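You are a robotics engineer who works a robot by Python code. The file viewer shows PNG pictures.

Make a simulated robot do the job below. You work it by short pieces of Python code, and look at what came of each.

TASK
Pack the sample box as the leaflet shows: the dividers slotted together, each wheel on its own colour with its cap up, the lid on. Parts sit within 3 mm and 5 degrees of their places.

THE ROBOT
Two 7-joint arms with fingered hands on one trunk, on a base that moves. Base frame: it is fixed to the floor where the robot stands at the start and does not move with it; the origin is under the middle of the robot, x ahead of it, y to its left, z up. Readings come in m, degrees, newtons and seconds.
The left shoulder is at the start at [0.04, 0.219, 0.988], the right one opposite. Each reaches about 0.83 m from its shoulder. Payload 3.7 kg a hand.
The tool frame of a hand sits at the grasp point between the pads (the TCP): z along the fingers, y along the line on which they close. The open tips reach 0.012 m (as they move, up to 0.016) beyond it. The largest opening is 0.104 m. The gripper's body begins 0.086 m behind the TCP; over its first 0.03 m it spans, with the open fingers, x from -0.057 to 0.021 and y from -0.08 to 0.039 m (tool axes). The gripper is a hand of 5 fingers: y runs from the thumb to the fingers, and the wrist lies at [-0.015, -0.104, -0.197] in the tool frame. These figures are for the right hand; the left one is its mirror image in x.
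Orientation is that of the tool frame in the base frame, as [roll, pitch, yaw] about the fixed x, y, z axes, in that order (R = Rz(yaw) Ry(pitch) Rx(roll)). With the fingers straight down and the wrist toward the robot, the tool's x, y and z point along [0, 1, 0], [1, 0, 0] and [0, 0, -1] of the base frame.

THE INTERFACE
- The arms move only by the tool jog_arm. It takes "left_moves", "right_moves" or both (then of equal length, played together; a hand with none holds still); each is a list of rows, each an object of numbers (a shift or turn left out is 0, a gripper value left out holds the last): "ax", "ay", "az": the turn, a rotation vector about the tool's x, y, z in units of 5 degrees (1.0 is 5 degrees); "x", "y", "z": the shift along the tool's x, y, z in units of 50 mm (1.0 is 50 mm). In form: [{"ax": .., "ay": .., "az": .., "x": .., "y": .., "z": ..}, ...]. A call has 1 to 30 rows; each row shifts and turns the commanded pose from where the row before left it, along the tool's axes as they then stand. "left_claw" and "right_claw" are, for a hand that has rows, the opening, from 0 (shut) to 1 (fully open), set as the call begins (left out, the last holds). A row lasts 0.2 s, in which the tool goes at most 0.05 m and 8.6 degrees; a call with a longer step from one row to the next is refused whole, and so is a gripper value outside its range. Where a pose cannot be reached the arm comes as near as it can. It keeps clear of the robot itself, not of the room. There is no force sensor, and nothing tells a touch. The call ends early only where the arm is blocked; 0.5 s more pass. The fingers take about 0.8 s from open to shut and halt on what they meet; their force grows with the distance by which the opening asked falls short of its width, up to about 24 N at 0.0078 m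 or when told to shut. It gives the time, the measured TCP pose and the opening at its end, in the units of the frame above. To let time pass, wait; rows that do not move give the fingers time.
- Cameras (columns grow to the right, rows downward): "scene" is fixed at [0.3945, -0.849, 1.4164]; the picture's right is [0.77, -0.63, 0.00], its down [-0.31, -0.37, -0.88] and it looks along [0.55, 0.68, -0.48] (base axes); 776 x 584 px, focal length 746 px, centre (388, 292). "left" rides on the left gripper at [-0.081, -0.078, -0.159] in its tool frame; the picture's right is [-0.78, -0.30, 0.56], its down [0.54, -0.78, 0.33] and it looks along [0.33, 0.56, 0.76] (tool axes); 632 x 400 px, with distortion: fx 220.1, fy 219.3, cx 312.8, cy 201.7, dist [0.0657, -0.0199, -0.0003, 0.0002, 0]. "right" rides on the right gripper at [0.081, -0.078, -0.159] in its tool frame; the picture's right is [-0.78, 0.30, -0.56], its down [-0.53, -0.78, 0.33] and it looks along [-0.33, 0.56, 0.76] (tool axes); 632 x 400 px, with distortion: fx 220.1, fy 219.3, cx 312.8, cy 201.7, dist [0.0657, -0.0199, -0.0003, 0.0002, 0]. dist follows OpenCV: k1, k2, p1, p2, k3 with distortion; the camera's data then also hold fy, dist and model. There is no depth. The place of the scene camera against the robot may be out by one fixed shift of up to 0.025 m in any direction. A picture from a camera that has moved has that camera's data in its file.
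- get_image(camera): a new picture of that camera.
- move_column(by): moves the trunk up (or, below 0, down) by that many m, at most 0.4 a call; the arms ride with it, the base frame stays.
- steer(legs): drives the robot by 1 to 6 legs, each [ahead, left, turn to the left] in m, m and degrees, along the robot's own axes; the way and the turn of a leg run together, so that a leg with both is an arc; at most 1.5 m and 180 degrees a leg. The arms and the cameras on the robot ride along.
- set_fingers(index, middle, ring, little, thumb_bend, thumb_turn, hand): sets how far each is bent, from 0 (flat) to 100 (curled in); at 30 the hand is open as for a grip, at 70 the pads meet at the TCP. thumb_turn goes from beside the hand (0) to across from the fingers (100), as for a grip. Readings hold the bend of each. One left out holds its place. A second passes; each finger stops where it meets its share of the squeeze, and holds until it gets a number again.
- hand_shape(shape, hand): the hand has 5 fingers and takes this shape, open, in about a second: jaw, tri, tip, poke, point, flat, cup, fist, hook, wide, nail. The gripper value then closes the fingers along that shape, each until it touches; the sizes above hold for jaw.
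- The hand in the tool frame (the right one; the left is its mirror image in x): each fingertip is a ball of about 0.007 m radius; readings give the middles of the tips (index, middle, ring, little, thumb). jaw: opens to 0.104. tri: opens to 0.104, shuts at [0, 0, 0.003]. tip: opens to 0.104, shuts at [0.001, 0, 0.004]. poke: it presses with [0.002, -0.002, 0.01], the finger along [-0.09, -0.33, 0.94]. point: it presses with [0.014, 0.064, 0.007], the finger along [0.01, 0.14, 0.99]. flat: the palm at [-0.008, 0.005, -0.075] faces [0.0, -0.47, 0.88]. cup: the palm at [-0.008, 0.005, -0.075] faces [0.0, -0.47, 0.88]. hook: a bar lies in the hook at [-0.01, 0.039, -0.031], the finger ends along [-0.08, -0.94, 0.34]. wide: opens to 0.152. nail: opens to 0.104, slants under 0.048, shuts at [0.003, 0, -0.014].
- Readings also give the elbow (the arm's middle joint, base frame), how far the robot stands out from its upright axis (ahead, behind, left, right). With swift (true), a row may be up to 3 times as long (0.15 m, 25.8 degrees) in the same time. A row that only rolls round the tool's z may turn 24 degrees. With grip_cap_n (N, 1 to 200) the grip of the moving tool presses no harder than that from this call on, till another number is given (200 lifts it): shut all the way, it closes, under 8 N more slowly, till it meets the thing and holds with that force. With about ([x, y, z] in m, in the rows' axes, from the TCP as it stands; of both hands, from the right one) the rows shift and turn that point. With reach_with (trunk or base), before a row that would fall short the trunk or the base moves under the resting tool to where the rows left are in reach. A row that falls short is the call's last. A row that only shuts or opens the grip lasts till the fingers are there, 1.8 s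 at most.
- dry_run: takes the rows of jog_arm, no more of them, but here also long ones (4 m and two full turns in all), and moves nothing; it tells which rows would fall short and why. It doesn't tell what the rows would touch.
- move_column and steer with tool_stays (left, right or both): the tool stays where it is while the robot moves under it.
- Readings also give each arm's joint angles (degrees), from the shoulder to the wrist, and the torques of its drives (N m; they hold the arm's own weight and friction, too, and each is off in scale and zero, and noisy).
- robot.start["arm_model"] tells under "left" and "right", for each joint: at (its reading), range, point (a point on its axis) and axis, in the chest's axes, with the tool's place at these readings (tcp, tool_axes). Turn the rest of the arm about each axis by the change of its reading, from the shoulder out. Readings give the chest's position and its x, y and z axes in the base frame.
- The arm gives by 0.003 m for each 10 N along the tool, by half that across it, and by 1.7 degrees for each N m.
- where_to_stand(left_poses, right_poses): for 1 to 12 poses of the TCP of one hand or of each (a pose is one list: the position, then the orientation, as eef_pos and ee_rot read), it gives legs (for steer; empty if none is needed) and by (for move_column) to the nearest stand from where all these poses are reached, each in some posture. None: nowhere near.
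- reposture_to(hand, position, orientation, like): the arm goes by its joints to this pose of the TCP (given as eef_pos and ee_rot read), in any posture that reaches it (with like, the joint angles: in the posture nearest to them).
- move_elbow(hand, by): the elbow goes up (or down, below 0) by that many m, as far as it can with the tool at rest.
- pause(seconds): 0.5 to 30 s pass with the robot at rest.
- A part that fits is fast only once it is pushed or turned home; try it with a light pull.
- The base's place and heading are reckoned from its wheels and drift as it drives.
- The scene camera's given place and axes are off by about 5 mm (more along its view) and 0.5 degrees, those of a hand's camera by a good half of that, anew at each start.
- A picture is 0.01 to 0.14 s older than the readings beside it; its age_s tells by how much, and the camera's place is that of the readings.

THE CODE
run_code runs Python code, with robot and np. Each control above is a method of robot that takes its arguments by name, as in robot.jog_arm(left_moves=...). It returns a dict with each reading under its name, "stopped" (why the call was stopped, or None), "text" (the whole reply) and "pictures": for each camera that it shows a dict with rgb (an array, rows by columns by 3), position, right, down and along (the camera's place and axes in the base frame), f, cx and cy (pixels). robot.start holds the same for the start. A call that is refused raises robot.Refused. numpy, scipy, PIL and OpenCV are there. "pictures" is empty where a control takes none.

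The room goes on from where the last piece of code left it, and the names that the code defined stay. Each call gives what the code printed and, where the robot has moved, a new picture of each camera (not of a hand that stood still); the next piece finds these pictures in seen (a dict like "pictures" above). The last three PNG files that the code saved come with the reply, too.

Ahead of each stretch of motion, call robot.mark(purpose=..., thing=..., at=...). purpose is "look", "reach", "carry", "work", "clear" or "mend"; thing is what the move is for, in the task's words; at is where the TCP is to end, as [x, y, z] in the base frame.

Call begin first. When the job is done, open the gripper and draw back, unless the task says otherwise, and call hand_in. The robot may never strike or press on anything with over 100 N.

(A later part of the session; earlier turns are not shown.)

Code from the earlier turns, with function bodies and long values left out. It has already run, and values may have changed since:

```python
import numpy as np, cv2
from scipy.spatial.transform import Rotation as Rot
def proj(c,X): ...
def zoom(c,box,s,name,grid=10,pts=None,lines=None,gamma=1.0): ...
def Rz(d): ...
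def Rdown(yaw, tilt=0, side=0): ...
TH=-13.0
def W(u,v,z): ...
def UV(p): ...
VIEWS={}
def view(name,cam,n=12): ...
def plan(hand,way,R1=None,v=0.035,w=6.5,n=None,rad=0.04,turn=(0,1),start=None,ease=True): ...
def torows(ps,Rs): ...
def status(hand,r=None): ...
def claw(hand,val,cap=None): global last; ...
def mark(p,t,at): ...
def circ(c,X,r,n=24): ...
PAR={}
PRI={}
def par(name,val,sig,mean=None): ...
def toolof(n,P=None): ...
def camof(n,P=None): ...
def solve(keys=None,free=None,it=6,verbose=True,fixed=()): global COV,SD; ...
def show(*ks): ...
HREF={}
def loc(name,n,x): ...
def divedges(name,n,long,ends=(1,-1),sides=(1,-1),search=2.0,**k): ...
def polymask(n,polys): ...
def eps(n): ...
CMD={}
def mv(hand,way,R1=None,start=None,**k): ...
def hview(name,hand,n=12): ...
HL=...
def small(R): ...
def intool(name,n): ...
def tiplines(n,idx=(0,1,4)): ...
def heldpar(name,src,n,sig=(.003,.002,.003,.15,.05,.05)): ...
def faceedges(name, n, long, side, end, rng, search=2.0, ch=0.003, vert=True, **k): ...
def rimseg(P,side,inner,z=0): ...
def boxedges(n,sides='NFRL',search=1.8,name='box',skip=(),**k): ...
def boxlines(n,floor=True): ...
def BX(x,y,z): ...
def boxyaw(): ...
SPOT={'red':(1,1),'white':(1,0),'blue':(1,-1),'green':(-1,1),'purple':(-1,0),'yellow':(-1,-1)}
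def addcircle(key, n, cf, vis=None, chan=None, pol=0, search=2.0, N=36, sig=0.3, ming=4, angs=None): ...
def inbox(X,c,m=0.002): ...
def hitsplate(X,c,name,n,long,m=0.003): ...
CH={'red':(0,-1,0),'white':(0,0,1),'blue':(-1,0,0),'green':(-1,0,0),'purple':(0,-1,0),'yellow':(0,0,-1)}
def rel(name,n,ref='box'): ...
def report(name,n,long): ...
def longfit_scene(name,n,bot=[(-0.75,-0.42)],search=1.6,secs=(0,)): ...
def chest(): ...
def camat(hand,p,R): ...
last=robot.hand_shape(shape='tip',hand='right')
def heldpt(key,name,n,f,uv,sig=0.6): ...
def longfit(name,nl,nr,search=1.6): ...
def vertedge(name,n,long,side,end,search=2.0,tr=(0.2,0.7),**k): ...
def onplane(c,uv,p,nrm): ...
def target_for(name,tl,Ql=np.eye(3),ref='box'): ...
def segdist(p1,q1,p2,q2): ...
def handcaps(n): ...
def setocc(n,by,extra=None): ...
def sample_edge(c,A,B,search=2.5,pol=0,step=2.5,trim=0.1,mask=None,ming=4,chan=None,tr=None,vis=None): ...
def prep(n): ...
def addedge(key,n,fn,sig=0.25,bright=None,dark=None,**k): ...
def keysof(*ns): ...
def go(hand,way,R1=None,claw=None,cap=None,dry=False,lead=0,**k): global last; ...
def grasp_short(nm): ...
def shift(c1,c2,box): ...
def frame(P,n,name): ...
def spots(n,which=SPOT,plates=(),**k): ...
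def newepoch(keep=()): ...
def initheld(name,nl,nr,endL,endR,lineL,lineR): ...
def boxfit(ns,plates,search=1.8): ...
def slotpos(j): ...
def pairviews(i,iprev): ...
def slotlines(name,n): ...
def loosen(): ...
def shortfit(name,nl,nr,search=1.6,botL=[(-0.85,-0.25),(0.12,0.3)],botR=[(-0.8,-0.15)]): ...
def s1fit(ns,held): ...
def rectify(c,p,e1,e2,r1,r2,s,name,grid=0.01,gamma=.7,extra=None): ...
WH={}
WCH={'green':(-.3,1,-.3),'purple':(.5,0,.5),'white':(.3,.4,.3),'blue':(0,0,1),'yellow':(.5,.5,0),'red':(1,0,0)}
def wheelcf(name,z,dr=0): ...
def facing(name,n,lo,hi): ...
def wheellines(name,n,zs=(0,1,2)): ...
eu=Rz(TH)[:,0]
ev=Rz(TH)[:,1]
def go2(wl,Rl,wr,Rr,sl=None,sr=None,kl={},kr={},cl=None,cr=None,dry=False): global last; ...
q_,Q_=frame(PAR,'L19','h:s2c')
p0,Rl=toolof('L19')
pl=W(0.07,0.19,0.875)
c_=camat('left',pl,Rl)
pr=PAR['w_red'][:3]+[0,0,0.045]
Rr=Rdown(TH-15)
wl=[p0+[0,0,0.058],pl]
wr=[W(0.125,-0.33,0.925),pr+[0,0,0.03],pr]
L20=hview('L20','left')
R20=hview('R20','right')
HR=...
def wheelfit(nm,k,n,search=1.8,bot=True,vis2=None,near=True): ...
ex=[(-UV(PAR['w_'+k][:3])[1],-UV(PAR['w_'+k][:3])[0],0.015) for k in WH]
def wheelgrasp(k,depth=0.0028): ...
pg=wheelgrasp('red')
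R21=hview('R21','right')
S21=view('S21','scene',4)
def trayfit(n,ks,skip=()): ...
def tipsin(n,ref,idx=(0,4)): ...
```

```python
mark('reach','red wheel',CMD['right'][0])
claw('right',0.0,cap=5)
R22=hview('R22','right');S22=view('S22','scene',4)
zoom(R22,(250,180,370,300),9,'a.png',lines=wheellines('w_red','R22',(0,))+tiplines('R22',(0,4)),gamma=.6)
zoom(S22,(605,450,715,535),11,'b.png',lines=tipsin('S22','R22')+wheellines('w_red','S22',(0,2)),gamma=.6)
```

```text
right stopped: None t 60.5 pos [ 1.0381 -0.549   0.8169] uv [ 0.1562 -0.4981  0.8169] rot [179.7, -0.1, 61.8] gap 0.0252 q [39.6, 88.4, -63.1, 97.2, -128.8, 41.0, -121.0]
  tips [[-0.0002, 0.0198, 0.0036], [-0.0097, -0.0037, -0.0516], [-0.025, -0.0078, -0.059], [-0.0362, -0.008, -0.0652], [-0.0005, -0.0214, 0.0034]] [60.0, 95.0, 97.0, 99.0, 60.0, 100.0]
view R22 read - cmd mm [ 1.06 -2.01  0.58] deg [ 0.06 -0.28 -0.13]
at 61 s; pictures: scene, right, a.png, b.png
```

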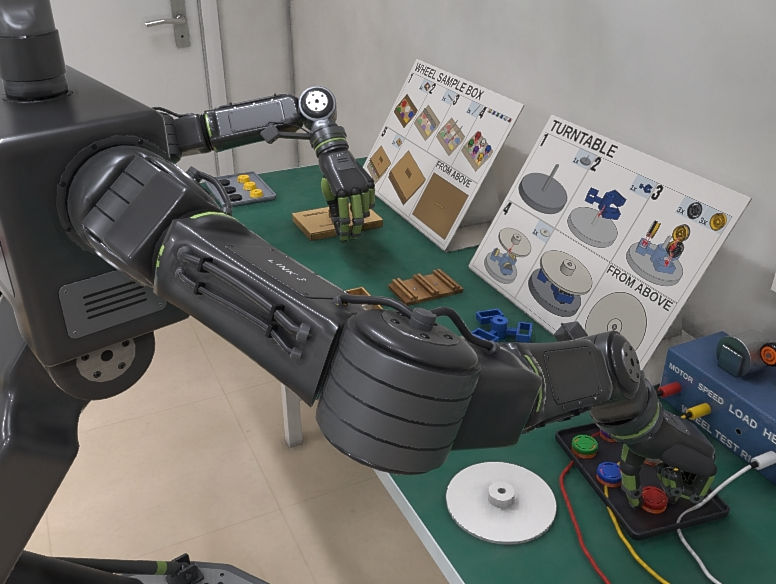

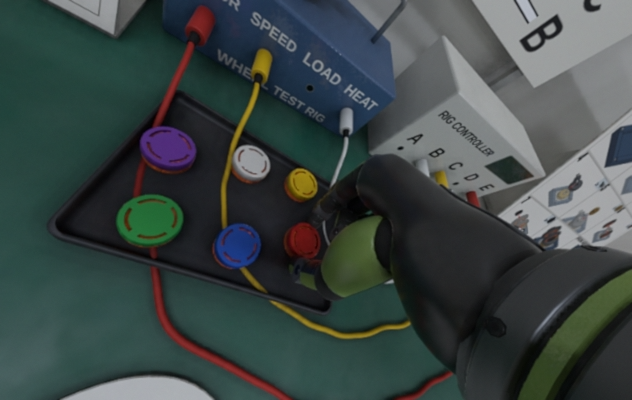

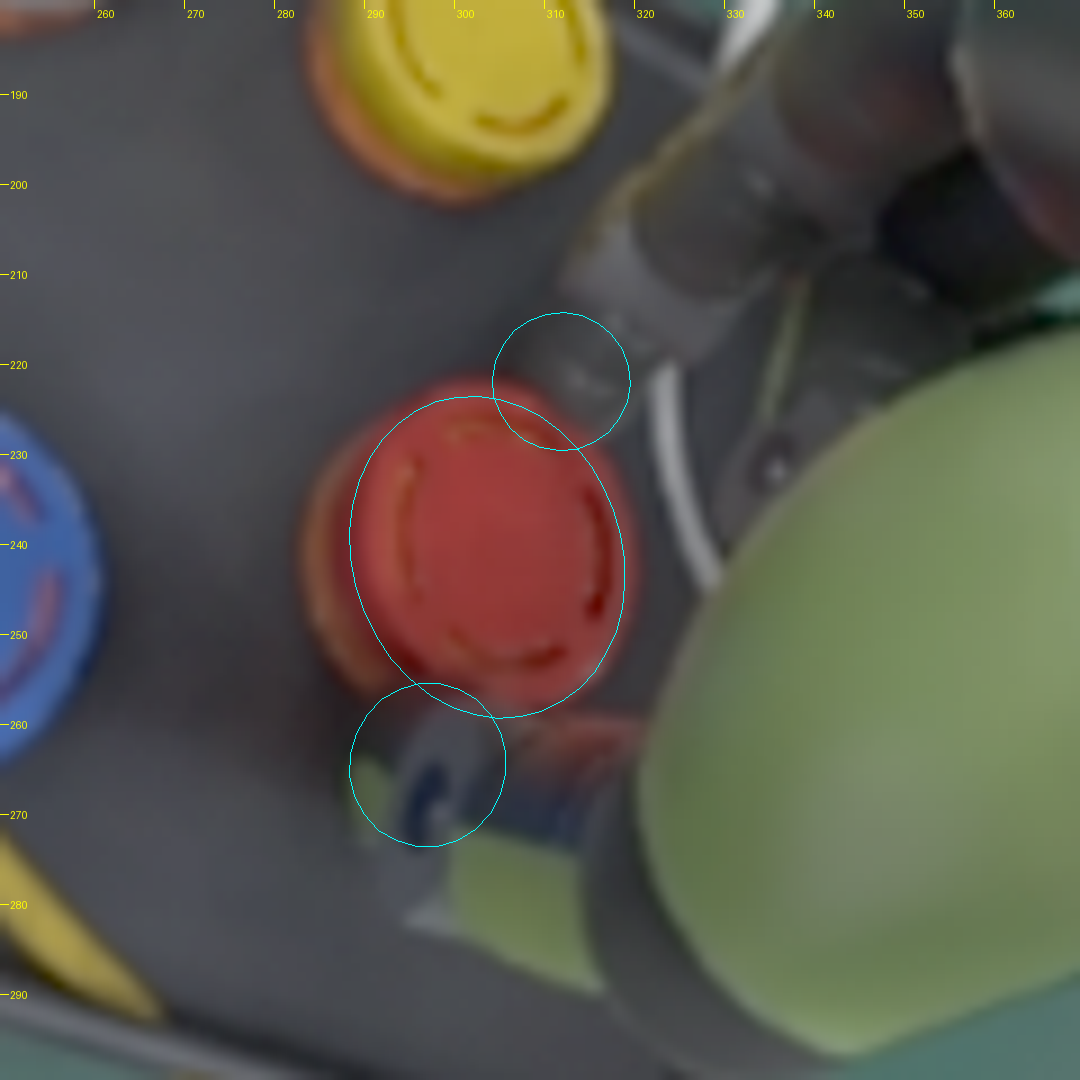

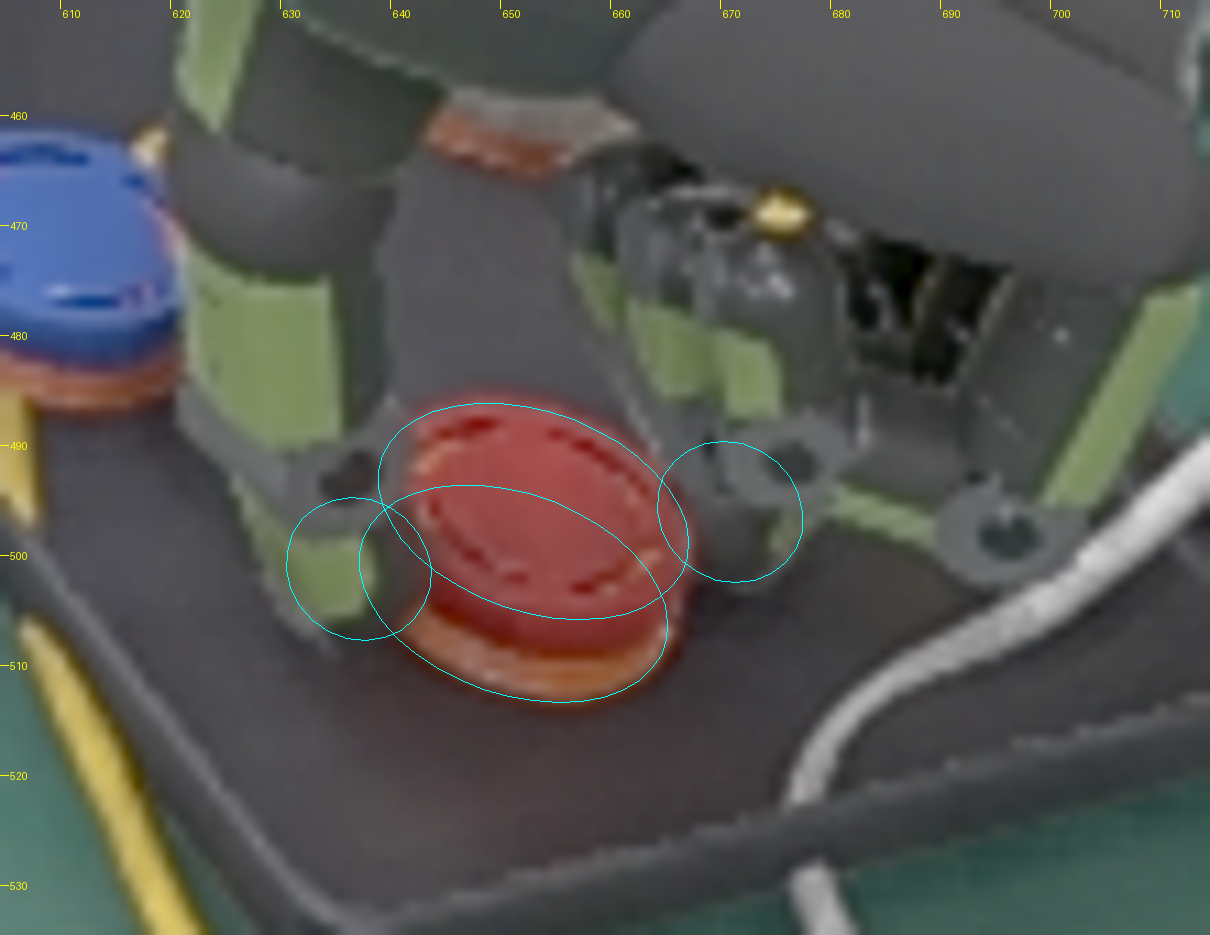

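```python
polymask('R22',[HR]);trayfit('R22',[k for k in WH if k!='red'])
p0=toolof('R22')[0]
mark('carry','red wheel',p0+[0,0,0.03])
mv('right',[p0+[0,0,0.03]],start=toolof('R22'),v=0.01)
print(last['right_fingertips'])
R23=hview('R23','right');S23=view('S23','scene',4);S23['with']='R23';polymask('R23',[HR])
trayfit('R23',[k for k in WH if k!='red'])
HREF['h:red']=np.diag([1.,-1,-1]);par('h:red',[0,-0.0005,0.001,0,0,0],[.002,.002,.002,.08,.15,1e-8])
zoom(R23,(250,180,370,300),9,'a.png',lines=wheellines('h:red','R23',(0,2)),gamma=.6)
zoom(S23,(605,430,715,535),11,'b.png',lines=wheellines('h:red','S23',(0,2)),gamma=.6)
```

```text
rms px {'R22': 0.27}
fit - cmd [ 0.8  -1.13 -0.21]
right stopped: None t 62.1 pos [ 1.0372 -0.5469  0.8468] uv [ 0.1548 -0.4963  0.8468] rot [179.7, -0.2, 61.8] gap 0.0259 q [41.3, 90.8, -60.9, 99.5, -124.8, 44.2, -124.1]
  rows 6 err mm [-1.1  0.2  0.4] rot err [ 0.07 -0.08 -0.09]
[[-0.0002, 0.0198, 0.0036], [-0.0084, -0.0031, -0.0572], [-0.0246, -0.0059, -0.0645], [-0.0368, -0.0061, -0.0686], [-0.0005, -0.0214, 0.0034]]
view R23 read - cmd mm [-0.89 -0.18  0.82] deg [ 0.05 -0.03 -0.01]
rms px {'R23': 0.24}
fit - cmd [-0.67  0.31 -0.15]
at 62 s; pictures: scene, right, a.png, b.png
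```

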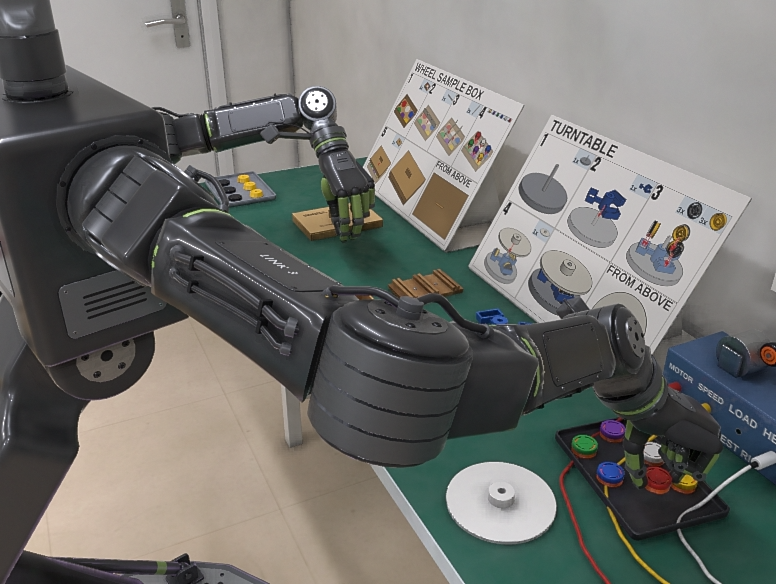

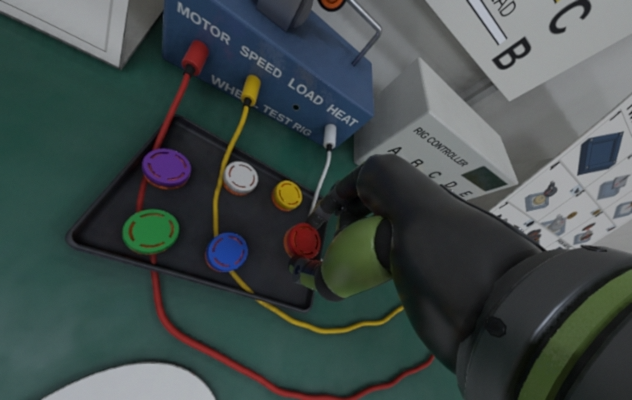

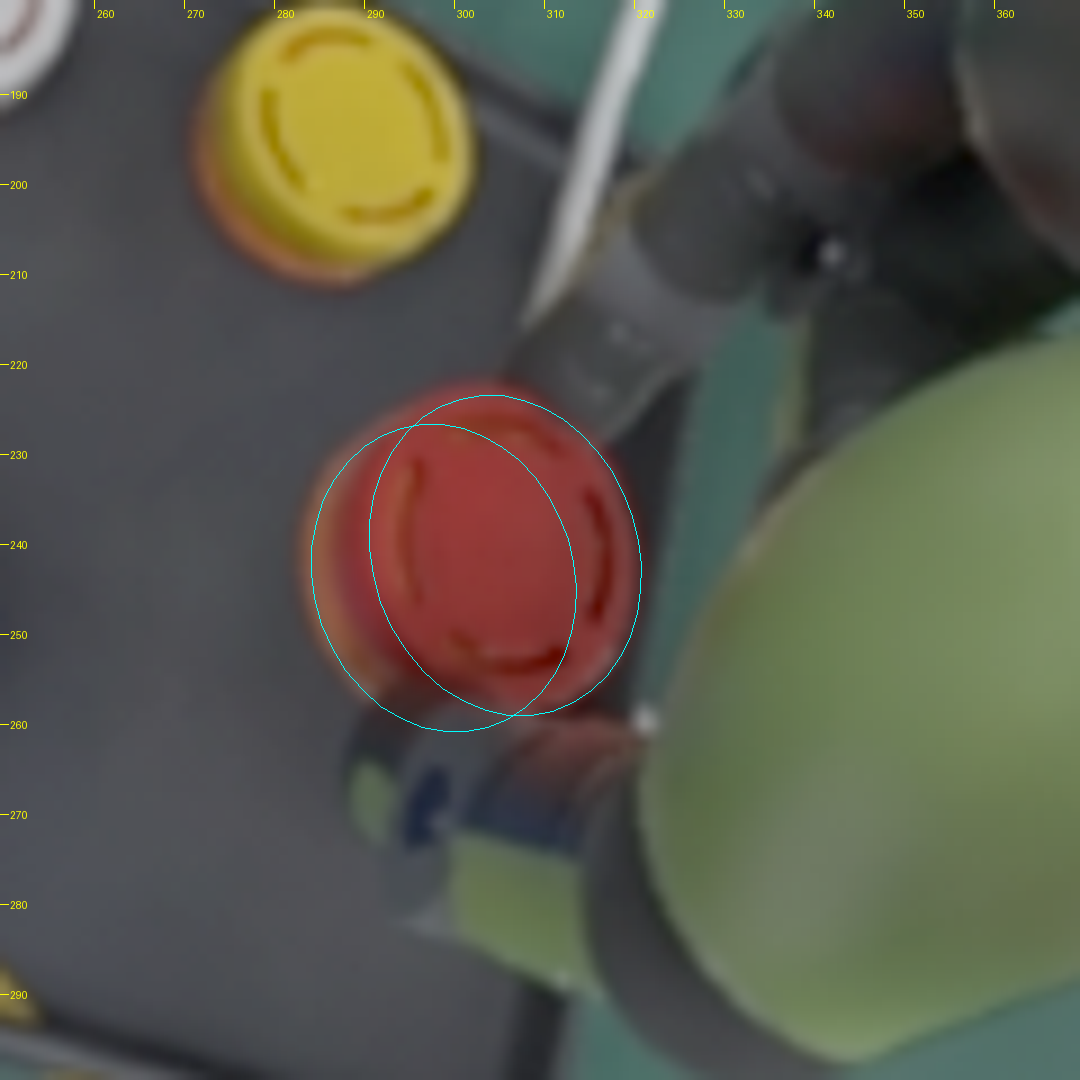

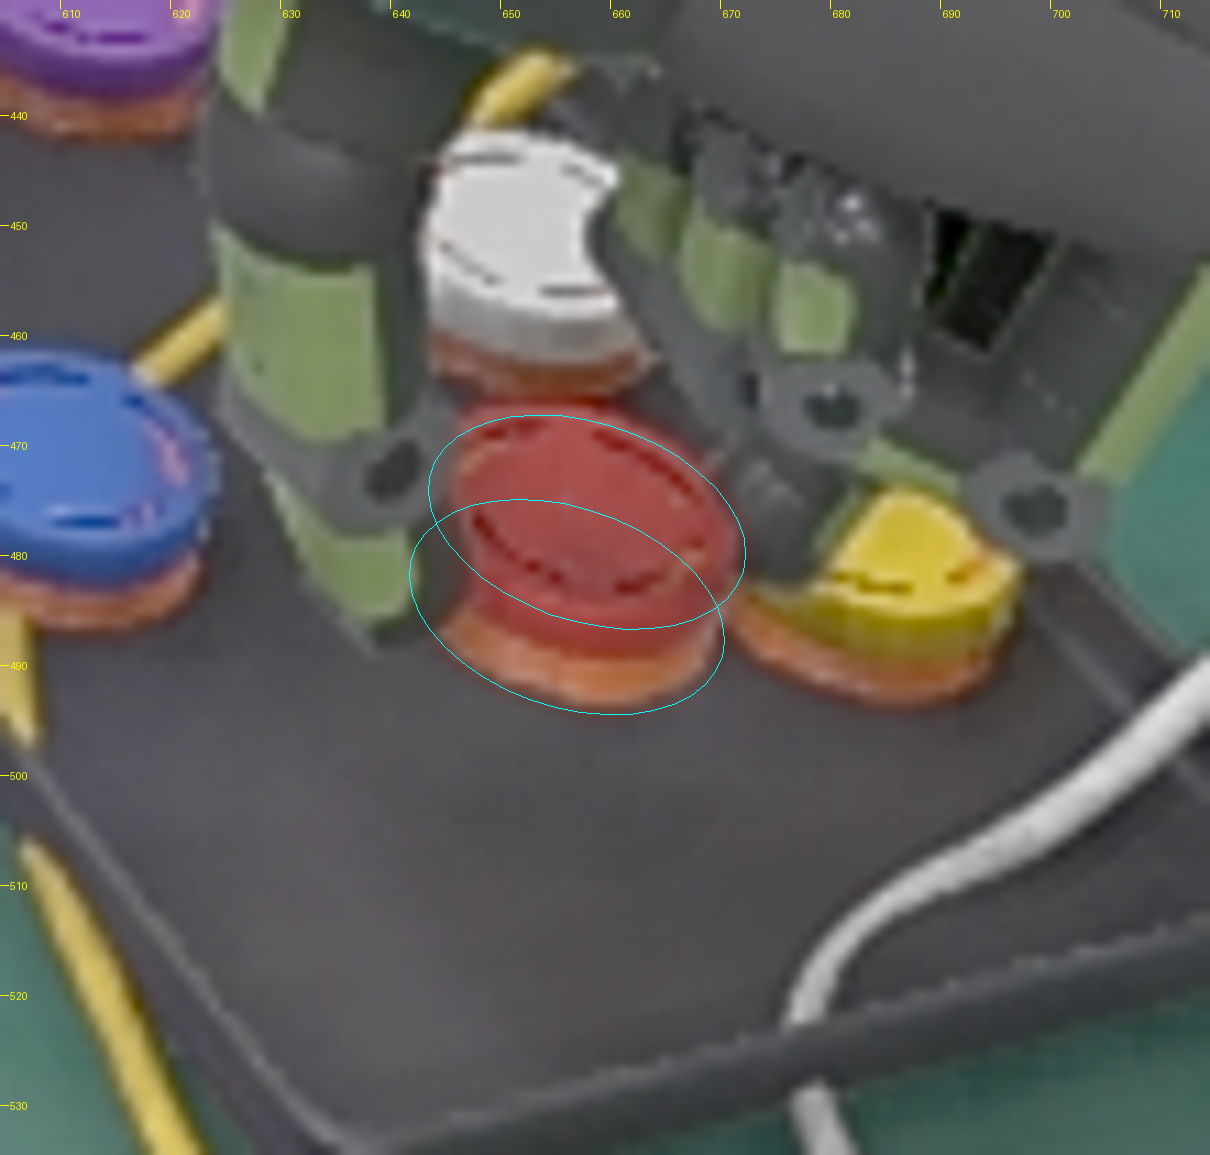

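```python
def heldwheel(nm,k,ns,ref,free=(),reps=3):
    for n in ns: setocc(n,[ref])
    for rep in range(reps):
        for n in ns: wheelfit(nm,k,n,search=2.2 if rep==0 else 1.5,near=rep>0,bot=(n[0]=='R'))
        solve([kk for kk in keysof(*ns) if isinstance(kk[0],tuple) and kk[0][0]==nm],free=[nm]+list(free),verbose=rep==reps-1)
    print(nm,np.round(PAR[nm][:3]*1000,2),np.round(np.degrees(PAR[nm][3:5]),1),np.round(SD[nm][:3]*1000,2))
setocc('R23',['R23'])
PRI['h:red'][1][2]=0.0007;PRI['h:red'][0][2]=0.0004
heldwheel('h:red','red',['R23'],'R23')
zoom(R23,(270,200,340,280),14,'a.png',lines=wheellines('h:red','R23',(0,2)),pts=eps('R23'),gamma=.6)
def cell(k):
    i,j=SPOT[k];return np.array([i*0.0242,j*0.048])
def celltarget(k,ztop,nm,yaw=45):
    R=Rdown(boxyaw()+yaw);return BX(*cell(k),ztop)-R@PAR[nm][:3],R
pa,Ra=celltarget('red',0.02,'h:red')
p0=toolof('R23')[0]
way=[p0+[0,0,0.04],W(0.115,-0.2,0.90),pa+[0,0,0.03],pa]
mv('right',way,Ra,start=toolof('R23'),v=0.04,rad=0.05,turn=(0.05,0.88),dry=True)
mark('carry','red wheel',pa)
mv('right',way,Ra,start=toolof('R23'),v=0.04,rad=0.05,turn=(0.05,0.88))
print(last['right_fingertips'])
R24=hview('R24','right');L24=hview('L24','left');L24['with']='R24';polymask('R24',[HR])
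zoom(R24,(190,150,390,350),6,'b.png',lines=wheellines('h:red','R24',(0,))+boxlines('R24',False),gamma=.7)
zoom(L24,(280,50,410,190),9,'c.png',lines=wheellines('h:red','L24',(0,))+tipsin('L24','R24'),gamma=.7)
```

```text
rms px {'R23': 0.22}
h:red [ 1.16 -0.44  0.23] [1.1 1. ] [0.32 0.41 0.63]
18 every row is in reach
right fingertips at the last pose, as now bent (base frame): [[1.052, 0.016, 0.844], [1.037, -0.004, 0.906], [1.043, -0.019, 0.913], [1.049, -0.029, 0.918], [1.017, -0.006, 0.846]]
right stopped: None t 66.7 pos [1.035  0.0059 0.8496] uv [0.0283 0.0418 0.8496] rot [179.9, 0.2, 121.4] gap 0.0259 q [59.1, 27.3, -75.4, 115.5, -144.2, 77.2, -128.4]
  rows 18 err mm [ 1.3  0.1 -0. ] rot err [-0.07 -0.21 -0.47]
[[-0.0002, 0.0198, 0.0036], [-0.0084, -0.0031, -0.0572], [-0.0246, -0.0059, -0.0645], [-0.0368, -0.0061, -0.0686], [-0.0005, -0.0214, 0.0034]]
view R24 read - cmd mm [ 0.45 -0.21 -0.16] deg [-0.18 -0.19 -0.36]
view L24 read - cmd mm [ 1.31  1.84 -1.44] deg [-0.13  0.03 -0.01]
at 67 s; pictures: scene, right, a.png, b.png, c.png
```

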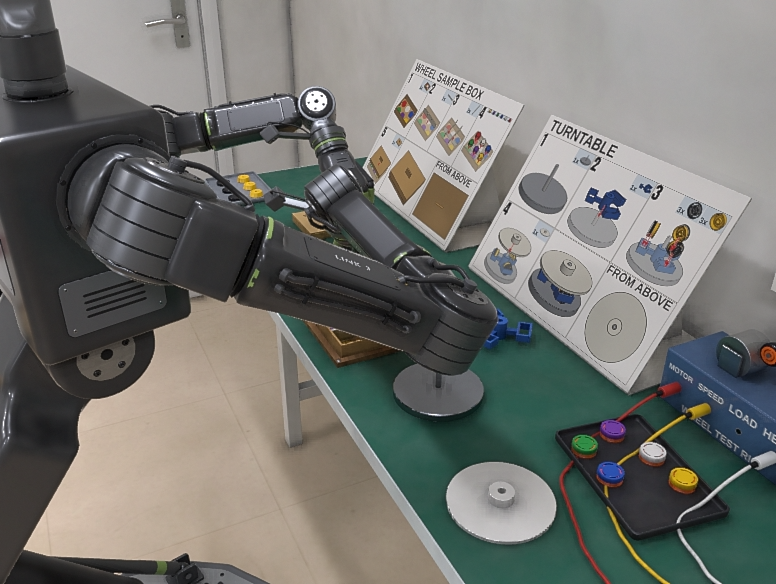

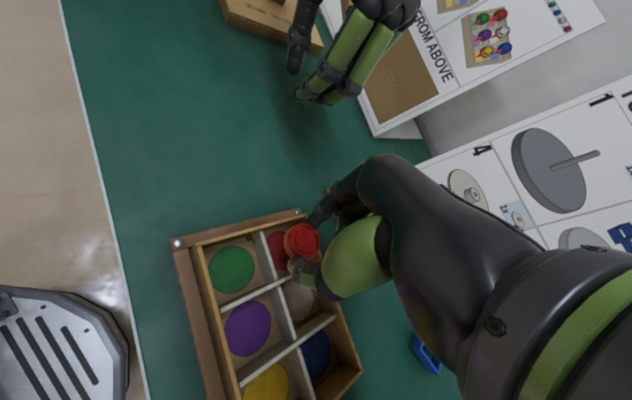

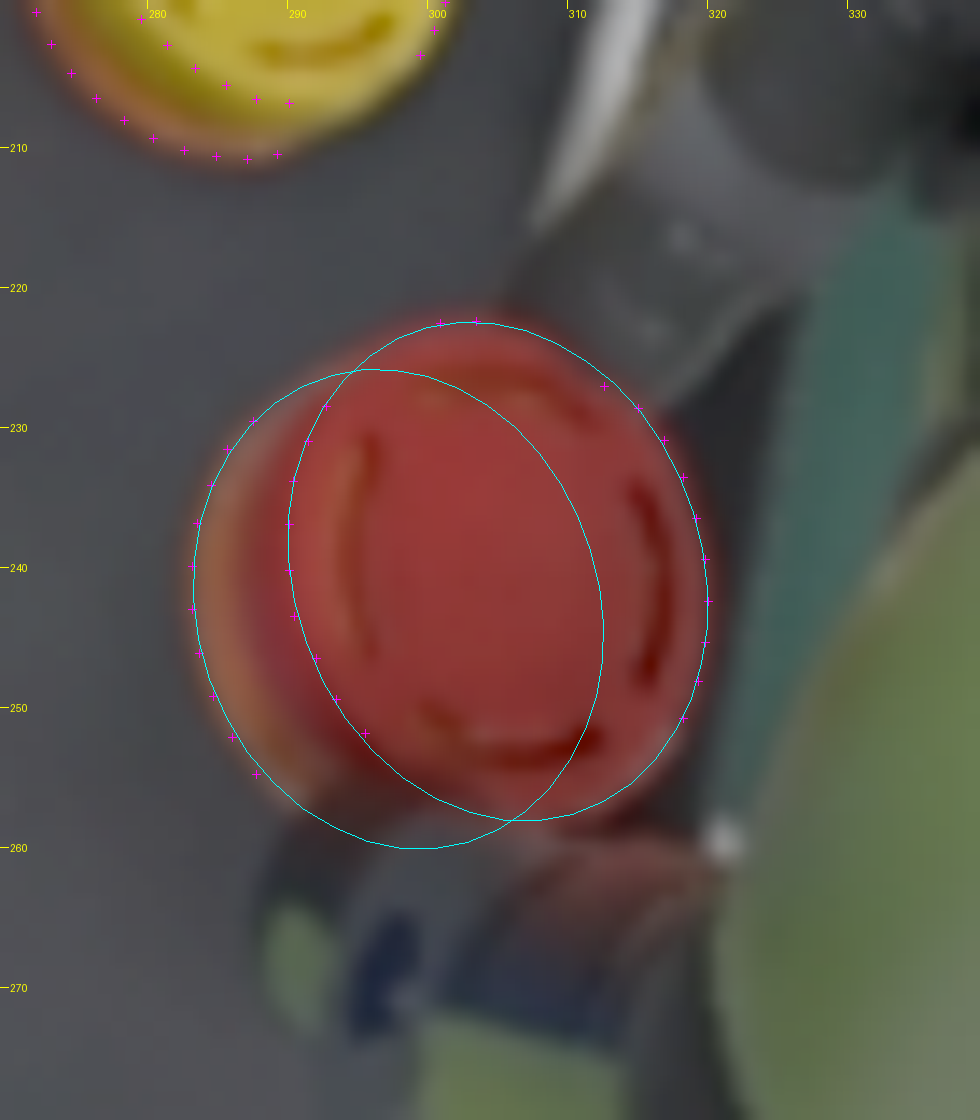

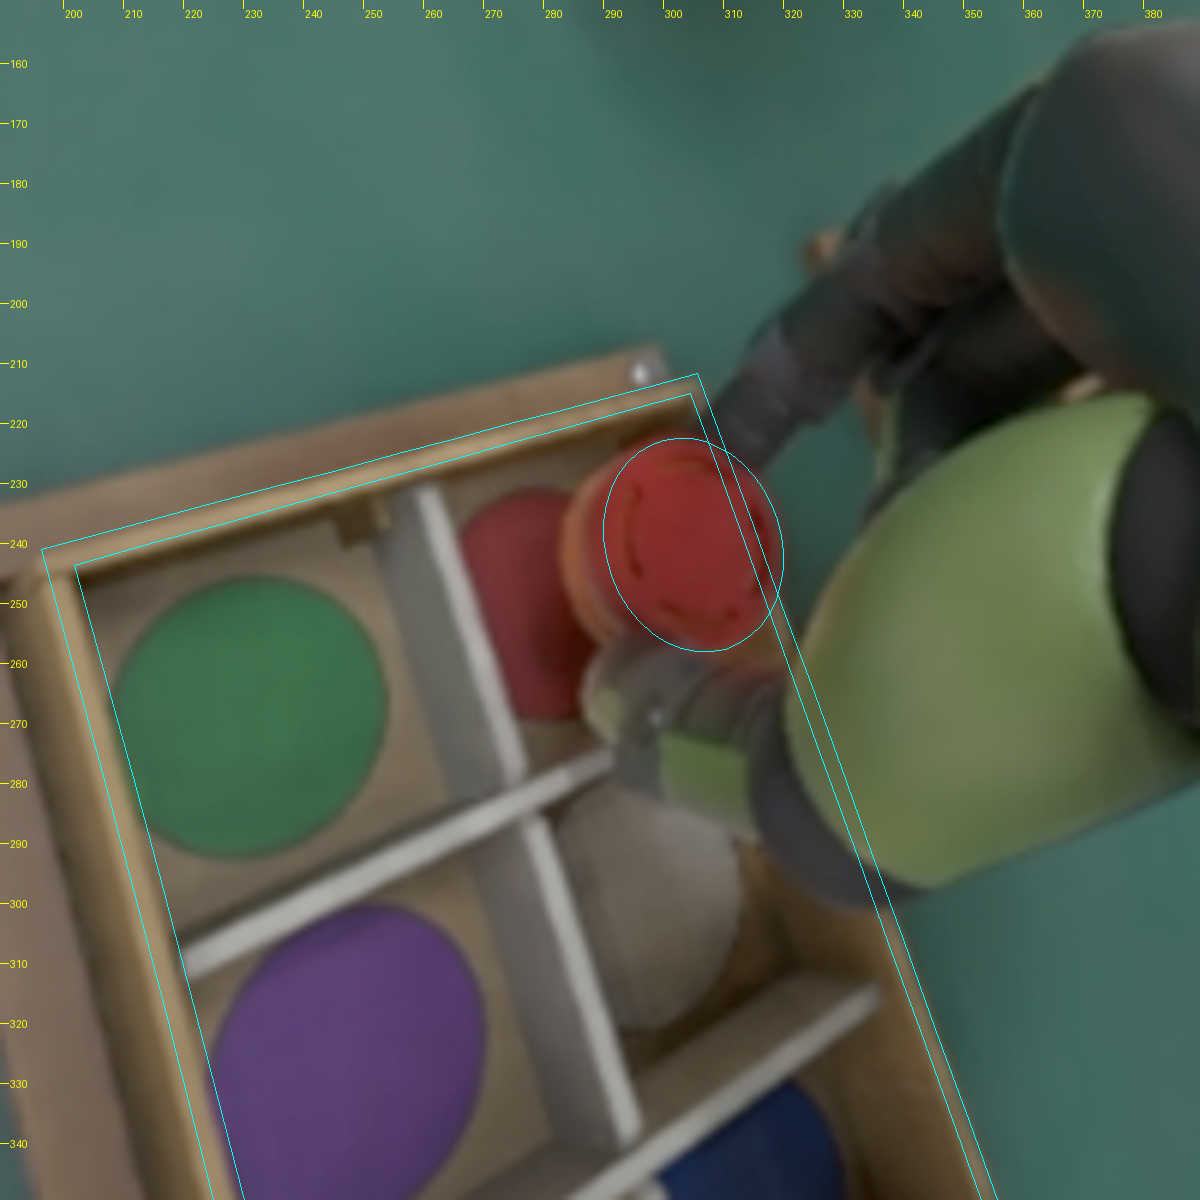

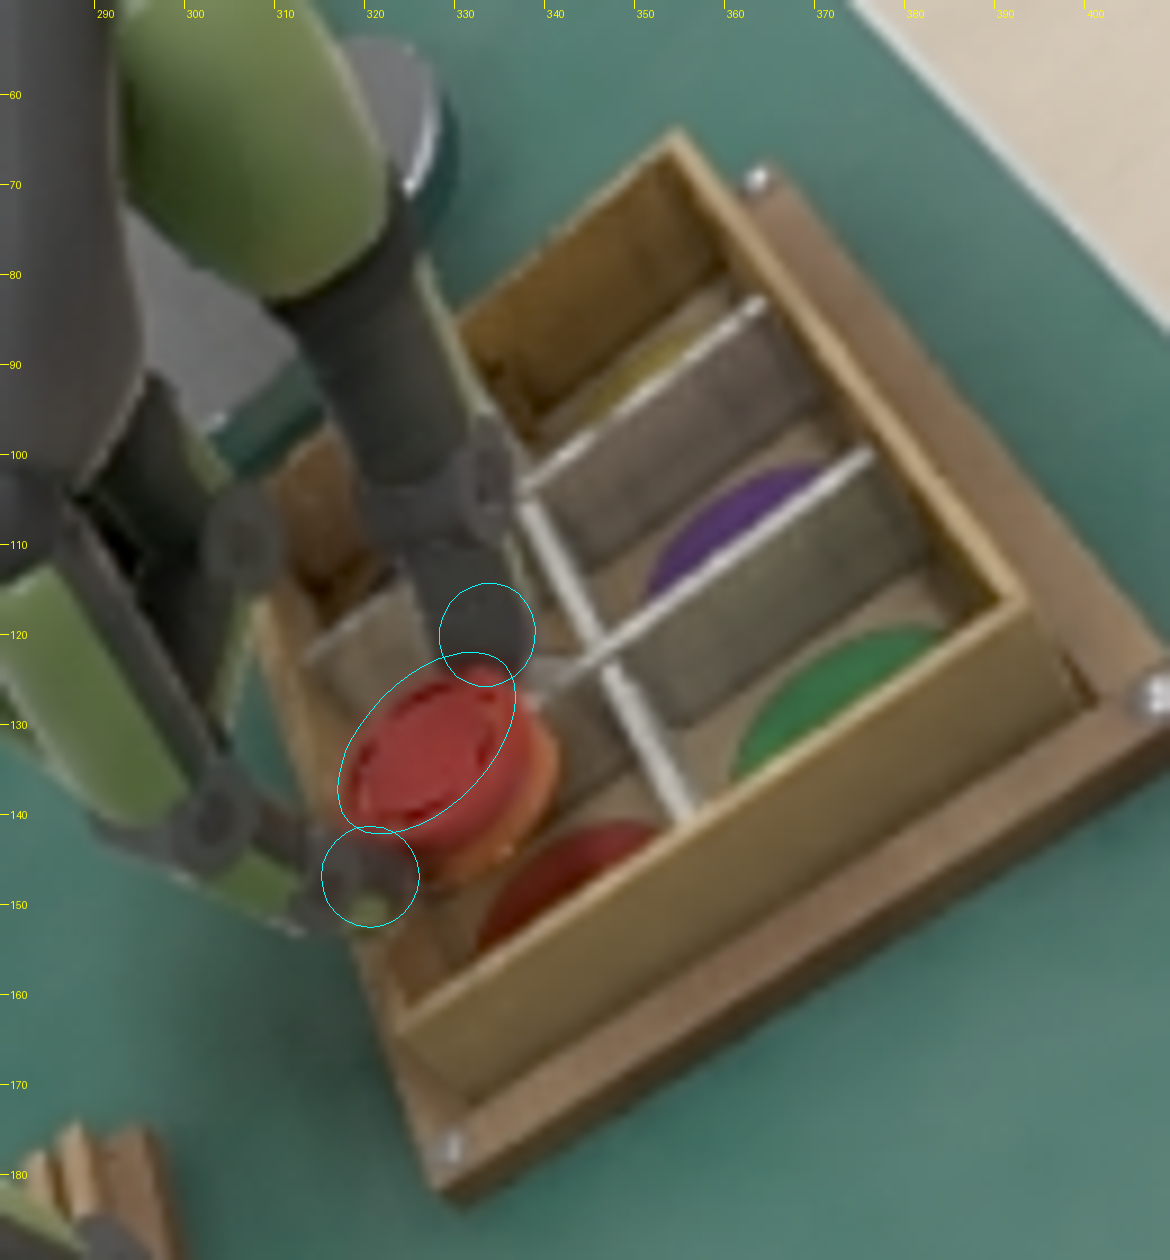

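```python
PLS=[('dl',True),('s1',False),('s2',False)]
EMPTY=set(SPOT)
def hitswheel(X,c,nm,n,m=0.002):
    p,R=frame(PAR,n,nm);x=(X-p)@R;o=(c['position']-p)@R
    for z in(0,-0.006,-0.012):
        t=(z-x[2])/(o[2]-x[2])
        if t>0.001 and np.linalg.norm((x+(o-x)*t)[:2])<PAR['wd'][0]+m: return True
    return False
def gridfit(n,held=None,search=1.7):
    ok=lambda X,c:not(held and hitswheel(X,c,held,n))
    boxedges(n,search=search,vis=ok)
    for s_ in EMPTY:
        if s_=='white' or (s_=='yellow' and n[0]=='R'): continue
        i,j=SPOT[s_]
        def cf(P,n,i=i,j=j):
            p,R=frame(P,n,'box');return p+R@np.array([i*P['sp'][0],j*P['sp'][1],-P['bd'][3]]),R[:,0],R[:,1],P['sp'][2]
        addcircle(('spot',s_),n,cf,vis=lambda X,c:inbox(X,c,0.003) and ok(X,c) and not any(hitsplate(X,c,nm,n,lg) for nm,lg in PLS),chan=CH[s_],pol=1,search=search)
    for nm,lg in PLS:
        divedges(nm,n,lg,ends=(),search=search,chan=(0,.3,.7),vis=lambda X,c:inbox(X,c,0.001) and ok(X,c) and not any(hitsplate(X,c,m_,n,l_,0.002) for m_,l_ in PLS if m_!=nm))
def hoverfit(k,nr,nl,prevl):
    nm='h:'+k;setocc(nr,[nr]);setocc(nl,[nr]);polymask(nl,[HL]);loosen()
    for rep in range(3):
        for n in(nr,nl):
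            gridfit(n,nm,2.3 if rep==0 else 1.6)
            if rep>0: wheelfit(nm,k,n,search=1.8,near=True,bot=True)
        solve(keysof(nr,nl),free=['box','dl','s1','s2','v_'+nr,'v_'+nl]+([nm] if rep>0 else []),verbose=rep==2)
    t_,Q=rel(nm,nr);print('wheel off cell',np.round((t_-np.r_[cell(k),0])*1000,2),'tilt',np.round(np.degrees(np.arccos(Q[2,2])),1),'in tool',np.round(PAR[nm][:3]*1000,2),np.round(np.degrees(PAR[nm][3:5]),1))
    p,R=toolof(nr);print('fit - cmd',np.round((p-VIEWS[nr]['cmd'][0])@Rz(TH)*1000,2),'box',UV(PAR['box'][:3]),round(boxyaw(),2))
hoverfit('red','R24','L24','L20')
for nm,lg in PLS: report(nm,'R24',lg)
zoom(R24,(190,190,370,370),6,'b.png',lines=wheellines('h:red','R24',(0,2)),pts=eps('R24'),gamma=.7)
zoom(L24,(280,50,410,190),9,'c.png',lines=wheellines('h:red','L24',(0,2)),pts=eps('L24'),gamma=.7)
```

```text
rms px {'R24': 0.14, 'L24': 0.29}
wheel off cell [ 1.41  0.94 18.72] tilt 1.0 in tool [ 1.45 -0.43  0.17] [ 0.7 -0.5]
fit - cmd [ 1.09  0.36 -1.3 ] box [ 0.001  -0.0061  0.8294] -13.2
top mid [ 0.28  0.33 -3.9 ] euler [0.03 0.2  0.2 ] bottom ends [  0.45 -69.73 -25.6 ] [ -0.04  70.42 -25.54]
top mid [ 0.04 24.2  -3.63] euler [  0.09   0.05 -89.85] bottom ends [-45.56  24.1  -25.37] [ 45.71  24.34 -25.23]
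top mid [  0.41 -23.86  -3.71] euler [ -0.09  -0.   -90.73] bottom ends [-45.25 -23.28 -25.31] [ 46.01 -24.45 -25.45]
at 67 s; pictures: b.png, c.png
```

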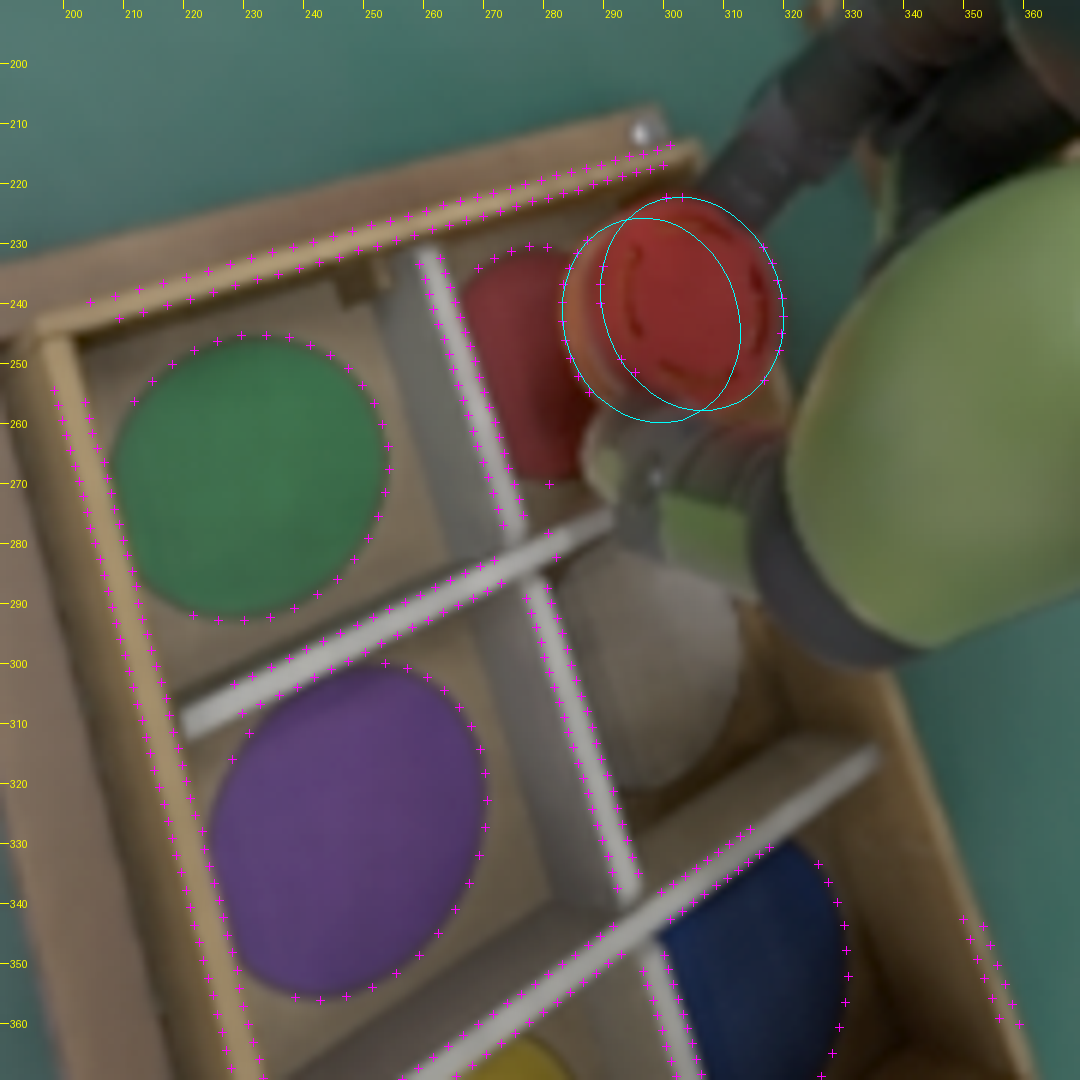

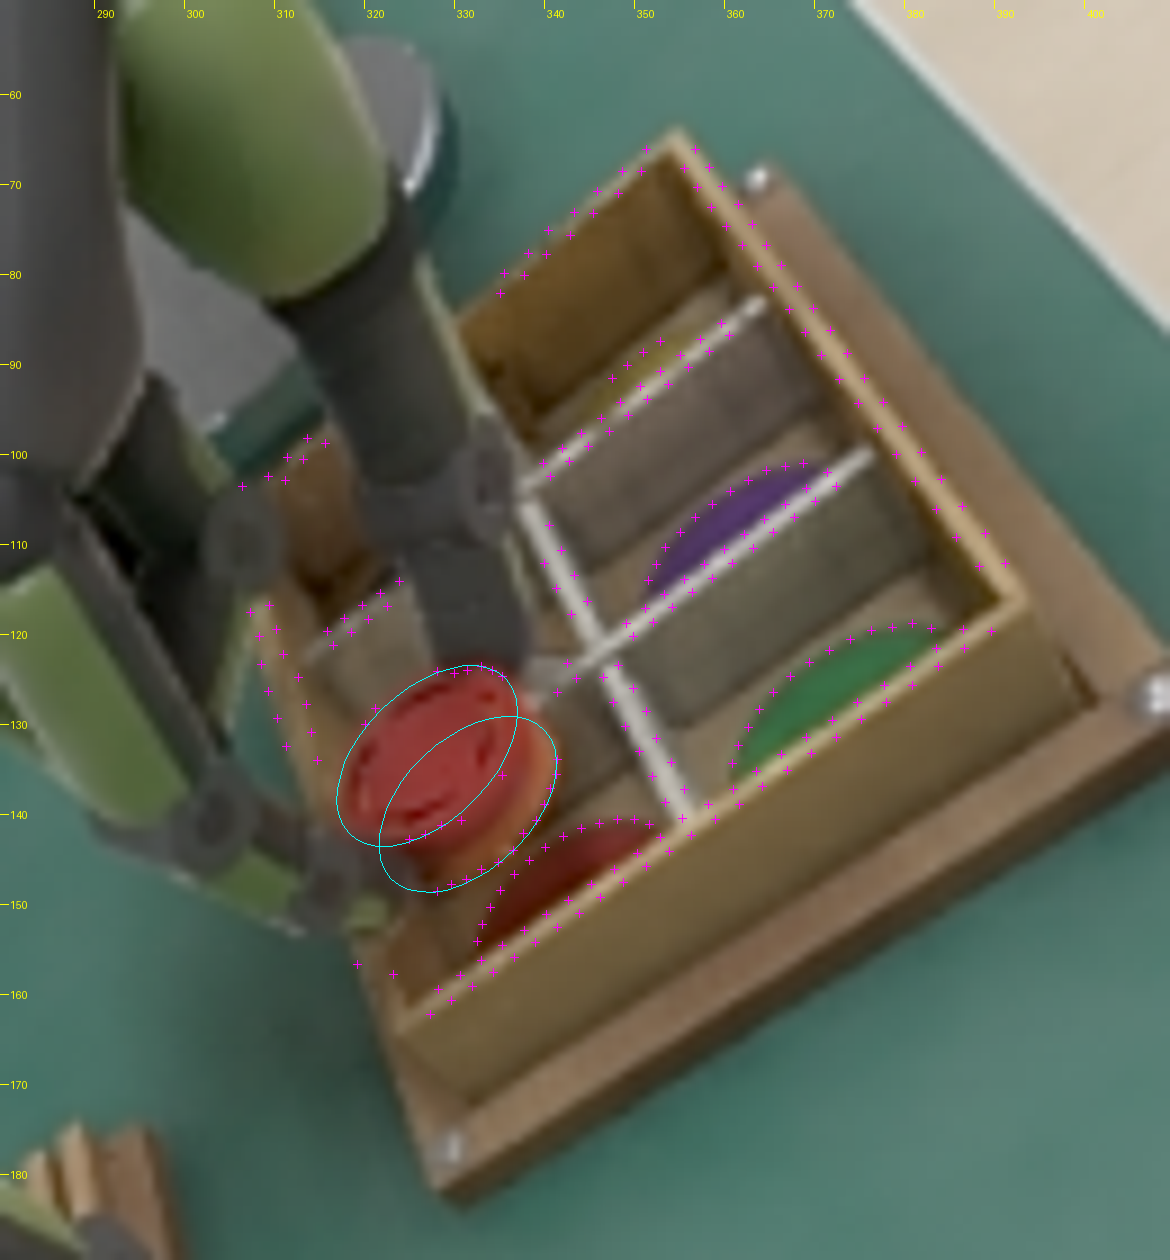

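```python
def lowertarget(k,zball=0.0015,yaw=45):
    x=PAR['h:'+k];R=Rdown(boxyaw()+yaw)
    aim=np.array([x[0]-0.3*(x[0]+0.0003),x[1],0.0035])  # between the wheel's middle and the pinch line, at the height of the tips
    return BX(*cell(k),zball)-R@aim,R
pb_,Ra=lowertarget('red')
mark('carry','red wheel',pb_)
mv('right',[pb_+[0,0,0.009],pb_],Ra,start=toolof('R24'),v=0.005,rad=0.003)
print(last['right_fingertips'])
R25=hview('R25','right');L25=hview('L25','left');L25['with']='R25';polymask('R25',[HR])
hoverfit('red','R25','L25','L24')
zoom(R25,(230,190,350,310),9,'b.png',lines=wheellines('h:red','R25',(0,)),gamma=.7)
zoom(L25,(295,95,375,175),14,'c.png',lines=tipsin('L25','R25'),gamma=.6)
```

```text
right stopped: None t 68.0 pos [1.033  0.0058 0.8347] uv [0.0264 0.0413 0.8347] rot [-179.8, -0.2, 122.0] gap 0.0259 q [57.7, 27.7, -76.3, 114.7, -145.0, 75.0, -128.9]
  rows 5 err mm [ 0.1 -0.2  0.3] rot err [0.   0.28 0.2 ]
[[-0.0002, 0.0198, 0.0036], [-0.0084, -0.0031, -0.0572], [-0.0246, -0.0059, -0.0645], [-0.0368, -0.0061, -0.0686], [-0.0005, -0.0214, 0.0034]]
view R25 read - cmd mm [-0.35 -0.58 -0.35] deg [-0.01  0.37  0.26]
view L25 read - cmd mm [ 1.33  1.74 -1.44] deg [-0.13  0.03 -0.01]
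rms px {'R25': 0.16, 'L25': 0.28}
wheel off cell [-0.87  0.01  4.26] tilt 2.0 in tool [ 1.67 -0.69  0.21] [ 1.3 -1.5]
fit - cmd [-0.04 -0.2  -0.55] box [ 0.0011 -0.0059  0.8294] -13.2
at 68 s; pictures: scene, right, b.png, c.png
```

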